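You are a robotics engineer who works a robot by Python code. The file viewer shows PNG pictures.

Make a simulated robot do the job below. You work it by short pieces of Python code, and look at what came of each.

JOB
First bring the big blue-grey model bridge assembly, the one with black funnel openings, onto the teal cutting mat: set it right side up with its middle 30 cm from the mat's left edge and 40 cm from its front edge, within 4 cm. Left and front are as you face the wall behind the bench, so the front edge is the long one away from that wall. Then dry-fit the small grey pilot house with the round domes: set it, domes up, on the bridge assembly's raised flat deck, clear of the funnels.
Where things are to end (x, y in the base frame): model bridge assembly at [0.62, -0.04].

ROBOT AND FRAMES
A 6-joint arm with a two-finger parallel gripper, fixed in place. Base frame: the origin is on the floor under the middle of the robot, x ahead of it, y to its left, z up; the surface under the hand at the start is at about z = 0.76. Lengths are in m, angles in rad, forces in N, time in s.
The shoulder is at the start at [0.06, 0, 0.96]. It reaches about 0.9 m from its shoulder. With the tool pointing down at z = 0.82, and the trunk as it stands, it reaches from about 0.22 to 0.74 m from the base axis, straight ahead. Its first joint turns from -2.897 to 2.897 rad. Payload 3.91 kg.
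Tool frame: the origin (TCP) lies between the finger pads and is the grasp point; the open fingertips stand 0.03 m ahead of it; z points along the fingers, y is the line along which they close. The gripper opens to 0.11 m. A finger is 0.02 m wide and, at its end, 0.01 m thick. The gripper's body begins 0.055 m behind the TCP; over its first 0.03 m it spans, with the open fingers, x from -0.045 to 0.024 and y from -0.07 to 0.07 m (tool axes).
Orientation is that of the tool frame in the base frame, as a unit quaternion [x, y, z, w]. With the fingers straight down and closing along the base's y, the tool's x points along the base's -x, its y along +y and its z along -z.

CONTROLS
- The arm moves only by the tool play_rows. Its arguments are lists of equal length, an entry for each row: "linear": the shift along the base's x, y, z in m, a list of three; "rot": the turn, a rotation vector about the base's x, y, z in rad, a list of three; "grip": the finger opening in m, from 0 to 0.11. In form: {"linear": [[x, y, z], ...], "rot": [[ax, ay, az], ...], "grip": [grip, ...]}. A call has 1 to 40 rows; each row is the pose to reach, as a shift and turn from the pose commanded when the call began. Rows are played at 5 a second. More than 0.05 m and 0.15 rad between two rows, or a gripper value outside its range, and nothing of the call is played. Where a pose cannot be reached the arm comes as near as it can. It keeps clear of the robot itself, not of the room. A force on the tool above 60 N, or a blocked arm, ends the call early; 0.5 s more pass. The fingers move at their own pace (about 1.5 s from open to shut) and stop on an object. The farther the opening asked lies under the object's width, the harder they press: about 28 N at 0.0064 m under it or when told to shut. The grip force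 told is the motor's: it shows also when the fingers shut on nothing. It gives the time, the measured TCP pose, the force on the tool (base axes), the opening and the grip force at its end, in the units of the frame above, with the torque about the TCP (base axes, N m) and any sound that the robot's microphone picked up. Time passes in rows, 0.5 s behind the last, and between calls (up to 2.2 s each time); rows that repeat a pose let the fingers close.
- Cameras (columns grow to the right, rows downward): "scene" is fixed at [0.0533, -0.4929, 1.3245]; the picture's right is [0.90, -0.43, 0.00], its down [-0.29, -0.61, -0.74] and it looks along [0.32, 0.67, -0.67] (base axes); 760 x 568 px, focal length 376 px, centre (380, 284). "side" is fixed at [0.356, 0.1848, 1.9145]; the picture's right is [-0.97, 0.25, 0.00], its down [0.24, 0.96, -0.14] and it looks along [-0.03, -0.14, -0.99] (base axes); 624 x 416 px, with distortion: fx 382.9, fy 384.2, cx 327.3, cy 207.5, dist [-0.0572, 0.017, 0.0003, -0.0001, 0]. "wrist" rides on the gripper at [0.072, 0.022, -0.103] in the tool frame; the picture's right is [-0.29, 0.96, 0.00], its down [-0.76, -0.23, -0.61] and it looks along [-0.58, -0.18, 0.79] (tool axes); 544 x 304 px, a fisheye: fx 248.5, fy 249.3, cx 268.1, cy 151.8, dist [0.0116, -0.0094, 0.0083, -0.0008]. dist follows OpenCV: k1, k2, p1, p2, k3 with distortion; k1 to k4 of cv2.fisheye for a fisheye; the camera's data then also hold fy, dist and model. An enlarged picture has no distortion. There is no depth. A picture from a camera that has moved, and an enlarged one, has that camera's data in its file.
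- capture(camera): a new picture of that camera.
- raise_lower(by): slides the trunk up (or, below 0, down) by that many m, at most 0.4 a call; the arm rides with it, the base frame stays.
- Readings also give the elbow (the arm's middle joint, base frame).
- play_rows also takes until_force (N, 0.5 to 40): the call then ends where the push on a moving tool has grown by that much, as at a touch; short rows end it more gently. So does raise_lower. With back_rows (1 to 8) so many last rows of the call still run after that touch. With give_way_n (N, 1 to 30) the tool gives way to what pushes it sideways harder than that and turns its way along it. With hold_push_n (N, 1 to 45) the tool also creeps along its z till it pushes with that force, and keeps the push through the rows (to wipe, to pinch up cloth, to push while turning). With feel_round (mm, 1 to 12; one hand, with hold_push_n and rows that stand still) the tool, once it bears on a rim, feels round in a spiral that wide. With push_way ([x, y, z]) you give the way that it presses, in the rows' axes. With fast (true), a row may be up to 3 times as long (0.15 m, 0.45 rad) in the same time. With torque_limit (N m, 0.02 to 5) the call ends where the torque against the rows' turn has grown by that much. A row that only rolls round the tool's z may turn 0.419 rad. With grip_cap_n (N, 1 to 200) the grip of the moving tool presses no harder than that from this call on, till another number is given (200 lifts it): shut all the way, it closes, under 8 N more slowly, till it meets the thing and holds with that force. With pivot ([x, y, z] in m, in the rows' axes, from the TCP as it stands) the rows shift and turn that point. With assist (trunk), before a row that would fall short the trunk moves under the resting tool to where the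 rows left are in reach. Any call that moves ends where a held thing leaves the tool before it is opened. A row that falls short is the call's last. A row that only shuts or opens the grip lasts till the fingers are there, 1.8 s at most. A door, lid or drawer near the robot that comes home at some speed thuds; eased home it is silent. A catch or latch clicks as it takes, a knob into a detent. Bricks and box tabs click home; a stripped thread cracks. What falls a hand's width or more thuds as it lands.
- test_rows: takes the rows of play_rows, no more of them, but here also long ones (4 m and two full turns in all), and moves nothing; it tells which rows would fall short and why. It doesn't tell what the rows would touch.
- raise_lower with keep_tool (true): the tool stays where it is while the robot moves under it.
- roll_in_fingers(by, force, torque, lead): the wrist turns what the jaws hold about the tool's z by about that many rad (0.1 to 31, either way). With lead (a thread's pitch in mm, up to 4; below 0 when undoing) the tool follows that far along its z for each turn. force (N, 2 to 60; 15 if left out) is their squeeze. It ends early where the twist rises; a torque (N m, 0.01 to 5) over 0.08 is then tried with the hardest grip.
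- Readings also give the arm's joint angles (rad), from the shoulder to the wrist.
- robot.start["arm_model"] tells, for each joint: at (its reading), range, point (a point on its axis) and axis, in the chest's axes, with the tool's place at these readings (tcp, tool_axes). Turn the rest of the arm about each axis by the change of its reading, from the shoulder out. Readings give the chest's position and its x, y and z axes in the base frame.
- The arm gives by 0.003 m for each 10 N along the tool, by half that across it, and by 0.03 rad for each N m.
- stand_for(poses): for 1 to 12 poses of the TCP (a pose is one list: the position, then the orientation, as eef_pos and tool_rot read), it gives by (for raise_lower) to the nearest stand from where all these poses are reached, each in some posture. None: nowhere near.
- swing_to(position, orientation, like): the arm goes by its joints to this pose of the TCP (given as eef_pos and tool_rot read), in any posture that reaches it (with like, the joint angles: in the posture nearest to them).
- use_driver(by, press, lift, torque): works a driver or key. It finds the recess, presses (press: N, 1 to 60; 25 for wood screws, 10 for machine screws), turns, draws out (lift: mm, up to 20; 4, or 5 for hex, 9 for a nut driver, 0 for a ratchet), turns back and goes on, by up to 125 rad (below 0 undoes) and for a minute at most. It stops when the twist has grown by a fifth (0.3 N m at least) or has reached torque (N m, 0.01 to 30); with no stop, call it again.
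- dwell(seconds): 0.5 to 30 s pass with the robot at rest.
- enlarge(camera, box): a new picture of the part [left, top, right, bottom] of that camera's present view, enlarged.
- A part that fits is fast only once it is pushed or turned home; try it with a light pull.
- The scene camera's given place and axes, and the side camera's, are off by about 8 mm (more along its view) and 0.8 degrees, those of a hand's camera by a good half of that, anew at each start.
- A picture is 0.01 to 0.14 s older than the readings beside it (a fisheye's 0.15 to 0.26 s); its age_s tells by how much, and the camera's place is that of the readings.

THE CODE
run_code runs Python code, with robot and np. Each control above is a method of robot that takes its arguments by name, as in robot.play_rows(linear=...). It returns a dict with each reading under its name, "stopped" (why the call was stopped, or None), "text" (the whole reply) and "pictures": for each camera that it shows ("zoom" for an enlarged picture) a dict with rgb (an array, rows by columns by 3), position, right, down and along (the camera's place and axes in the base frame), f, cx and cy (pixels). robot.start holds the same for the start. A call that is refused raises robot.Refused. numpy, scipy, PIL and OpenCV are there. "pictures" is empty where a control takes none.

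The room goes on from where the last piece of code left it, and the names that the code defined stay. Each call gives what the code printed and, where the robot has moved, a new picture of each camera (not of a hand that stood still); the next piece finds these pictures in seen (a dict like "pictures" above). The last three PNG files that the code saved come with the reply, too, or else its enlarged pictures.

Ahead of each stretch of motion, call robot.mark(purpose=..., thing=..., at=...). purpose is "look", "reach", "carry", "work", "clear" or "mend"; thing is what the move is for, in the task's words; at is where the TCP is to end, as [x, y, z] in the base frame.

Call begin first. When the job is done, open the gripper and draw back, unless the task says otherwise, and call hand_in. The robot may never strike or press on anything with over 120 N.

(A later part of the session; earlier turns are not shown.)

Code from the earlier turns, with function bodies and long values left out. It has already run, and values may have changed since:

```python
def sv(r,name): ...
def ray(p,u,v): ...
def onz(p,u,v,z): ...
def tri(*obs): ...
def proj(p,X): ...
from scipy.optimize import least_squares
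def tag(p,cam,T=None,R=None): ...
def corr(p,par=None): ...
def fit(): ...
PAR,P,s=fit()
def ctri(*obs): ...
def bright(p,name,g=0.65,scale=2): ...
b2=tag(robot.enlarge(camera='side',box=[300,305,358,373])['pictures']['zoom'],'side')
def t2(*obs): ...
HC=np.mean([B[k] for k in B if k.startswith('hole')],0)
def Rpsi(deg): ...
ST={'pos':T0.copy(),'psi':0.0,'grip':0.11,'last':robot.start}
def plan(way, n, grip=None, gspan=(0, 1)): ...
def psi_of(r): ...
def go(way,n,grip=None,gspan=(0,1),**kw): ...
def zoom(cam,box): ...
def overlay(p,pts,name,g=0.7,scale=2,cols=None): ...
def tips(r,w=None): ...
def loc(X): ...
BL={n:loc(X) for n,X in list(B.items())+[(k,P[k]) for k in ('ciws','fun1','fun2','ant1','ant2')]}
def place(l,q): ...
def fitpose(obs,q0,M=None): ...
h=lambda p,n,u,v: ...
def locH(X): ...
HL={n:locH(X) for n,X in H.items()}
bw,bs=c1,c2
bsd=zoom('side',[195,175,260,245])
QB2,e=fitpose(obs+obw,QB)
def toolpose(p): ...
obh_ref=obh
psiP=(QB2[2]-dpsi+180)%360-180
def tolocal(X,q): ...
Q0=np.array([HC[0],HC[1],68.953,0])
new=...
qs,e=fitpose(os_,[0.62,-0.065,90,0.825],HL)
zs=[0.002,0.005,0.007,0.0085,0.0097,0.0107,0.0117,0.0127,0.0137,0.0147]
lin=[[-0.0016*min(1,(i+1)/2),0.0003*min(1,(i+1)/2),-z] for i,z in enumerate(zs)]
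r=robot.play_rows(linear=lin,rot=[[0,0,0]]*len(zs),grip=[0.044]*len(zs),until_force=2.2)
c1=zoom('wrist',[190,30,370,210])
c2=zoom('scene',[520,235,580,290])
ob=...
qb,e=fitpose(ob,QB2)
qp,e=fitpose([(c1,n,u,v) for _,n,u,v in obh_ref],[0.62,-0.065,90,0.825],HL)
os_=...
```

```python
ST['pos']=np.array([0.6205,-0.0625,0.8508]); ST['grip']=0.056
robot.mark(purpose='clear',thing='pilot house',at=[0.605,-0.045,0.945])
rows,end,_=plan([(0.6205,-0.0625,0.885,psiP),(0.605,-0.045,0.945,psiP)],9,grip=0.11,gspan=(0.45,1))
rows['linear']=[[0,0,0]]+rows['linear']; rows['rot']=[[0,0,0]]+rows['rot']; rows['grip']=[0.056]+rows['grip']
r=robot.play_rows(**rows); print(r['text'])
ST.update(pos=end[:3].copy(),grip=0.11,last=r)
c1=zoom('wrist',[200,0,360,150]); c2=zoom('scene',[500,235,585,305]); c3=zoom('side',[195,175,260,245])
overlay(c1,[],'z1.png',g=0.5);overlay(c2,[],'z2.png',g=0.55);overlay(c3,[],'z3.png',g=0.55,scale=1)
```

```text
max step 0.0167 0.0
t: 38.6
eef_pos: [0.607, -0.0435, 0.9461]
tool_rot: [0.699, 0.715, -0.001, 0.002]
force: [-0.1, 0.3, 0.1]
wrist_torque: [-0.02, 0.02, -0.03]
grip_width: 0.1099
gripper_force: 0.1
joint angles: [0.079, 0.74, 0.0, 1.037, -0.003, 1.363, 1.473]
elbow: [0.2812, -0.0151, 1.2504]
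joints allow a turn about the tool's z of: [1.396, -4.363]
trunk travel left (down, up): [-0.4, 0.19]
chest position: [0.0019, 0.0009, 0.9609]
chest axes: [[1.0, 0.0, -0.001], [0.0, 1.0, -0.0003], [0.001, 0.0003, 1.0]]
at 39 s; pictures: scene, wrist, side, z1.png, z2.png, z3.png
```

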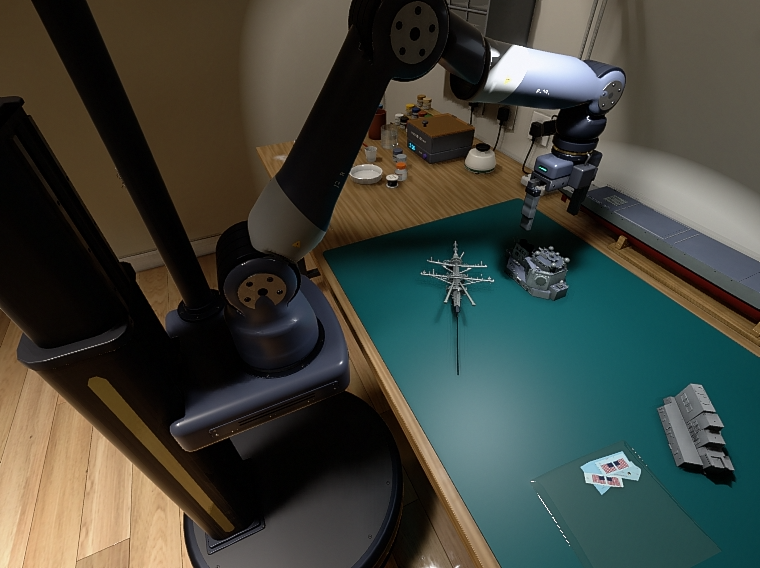

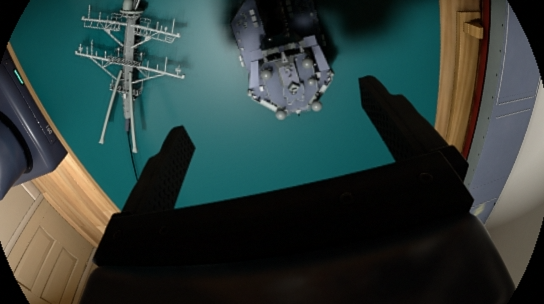

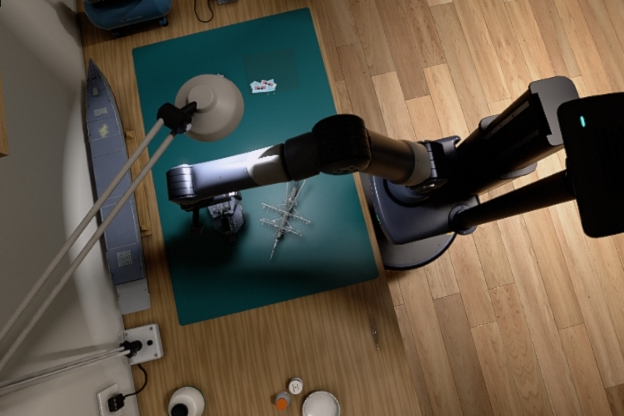

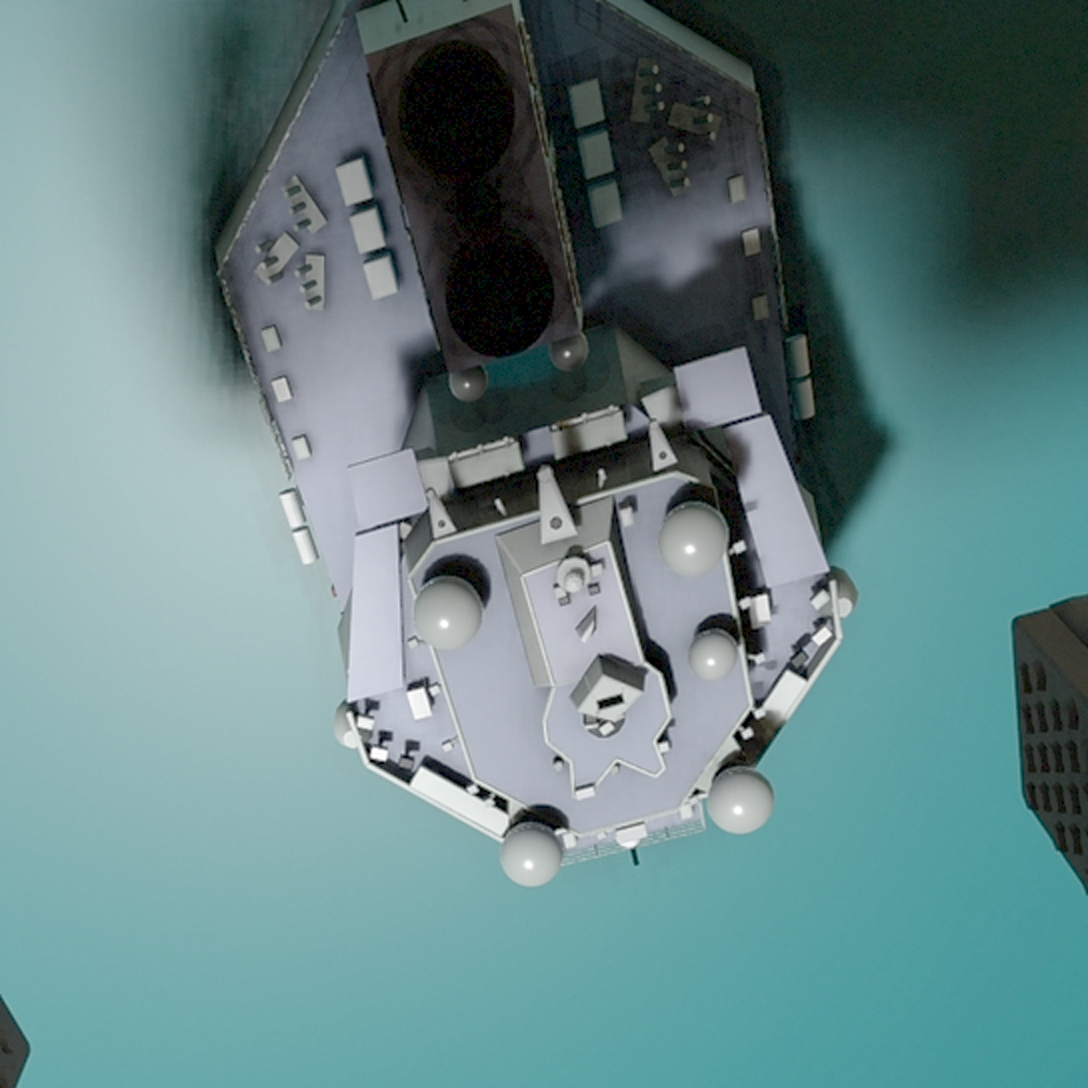

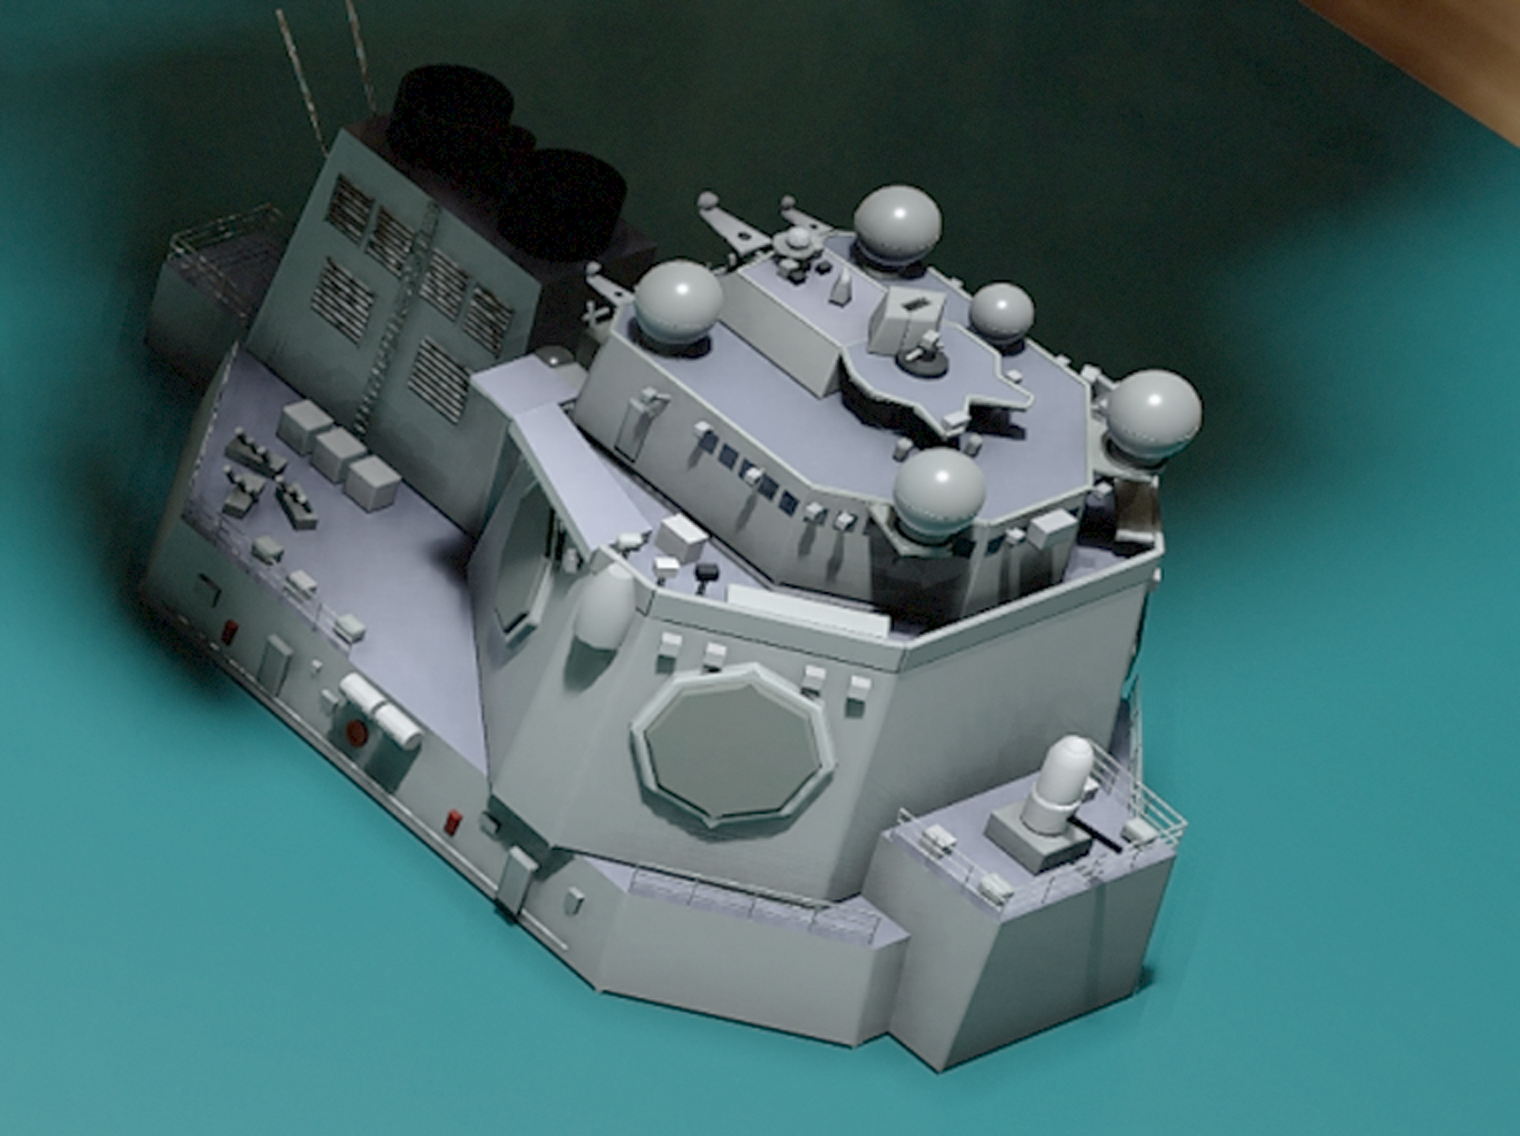

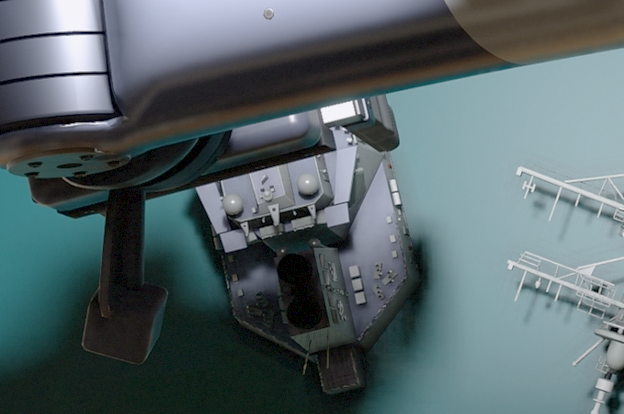

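```python
ob=[h(c2,'noseL',940,1071),h(c2,'noseR',1134,993),h(c2,'baseL',598,988),h(c2,'boxL',683,527),h(c2,'ant1',280,12),h(c2,'pLao',471,377),h(c2,'pLfo',511,419),(c3,'ant2',304,374),(c3,'ant1',328,369)]
qf,e=fitpose(ob,QB2); mid=place(np.array([0,0.024,0.78]),qf); print(qf,e,mid)
print('from left edge',np.interp(mid[0],[P['matFL'][0],P['matBL'][0]],[P['matFL'][1],P['matBL'][1]])-mid[1],'from front edge',mid[0]-0.220)
```

```text
[ 0.6198 -0.0653 90.3599  0.0033] [ 0.2  0.1 -5.3 -1.4  0.2  0.3  2.9  0.8 -0.4 -0.5  0.2  0.5  1.5 -0.2
 -0.  -0.  -0.8 -1.5] [ 0.6196 -0.0413  0.7833]
from left edge 0.2965956267810502 from front edge 0.3996267907873343
at 39 s; pictures: none, as the robot has not moved
```

Request:
hand_in()

```text
Handed in.
```

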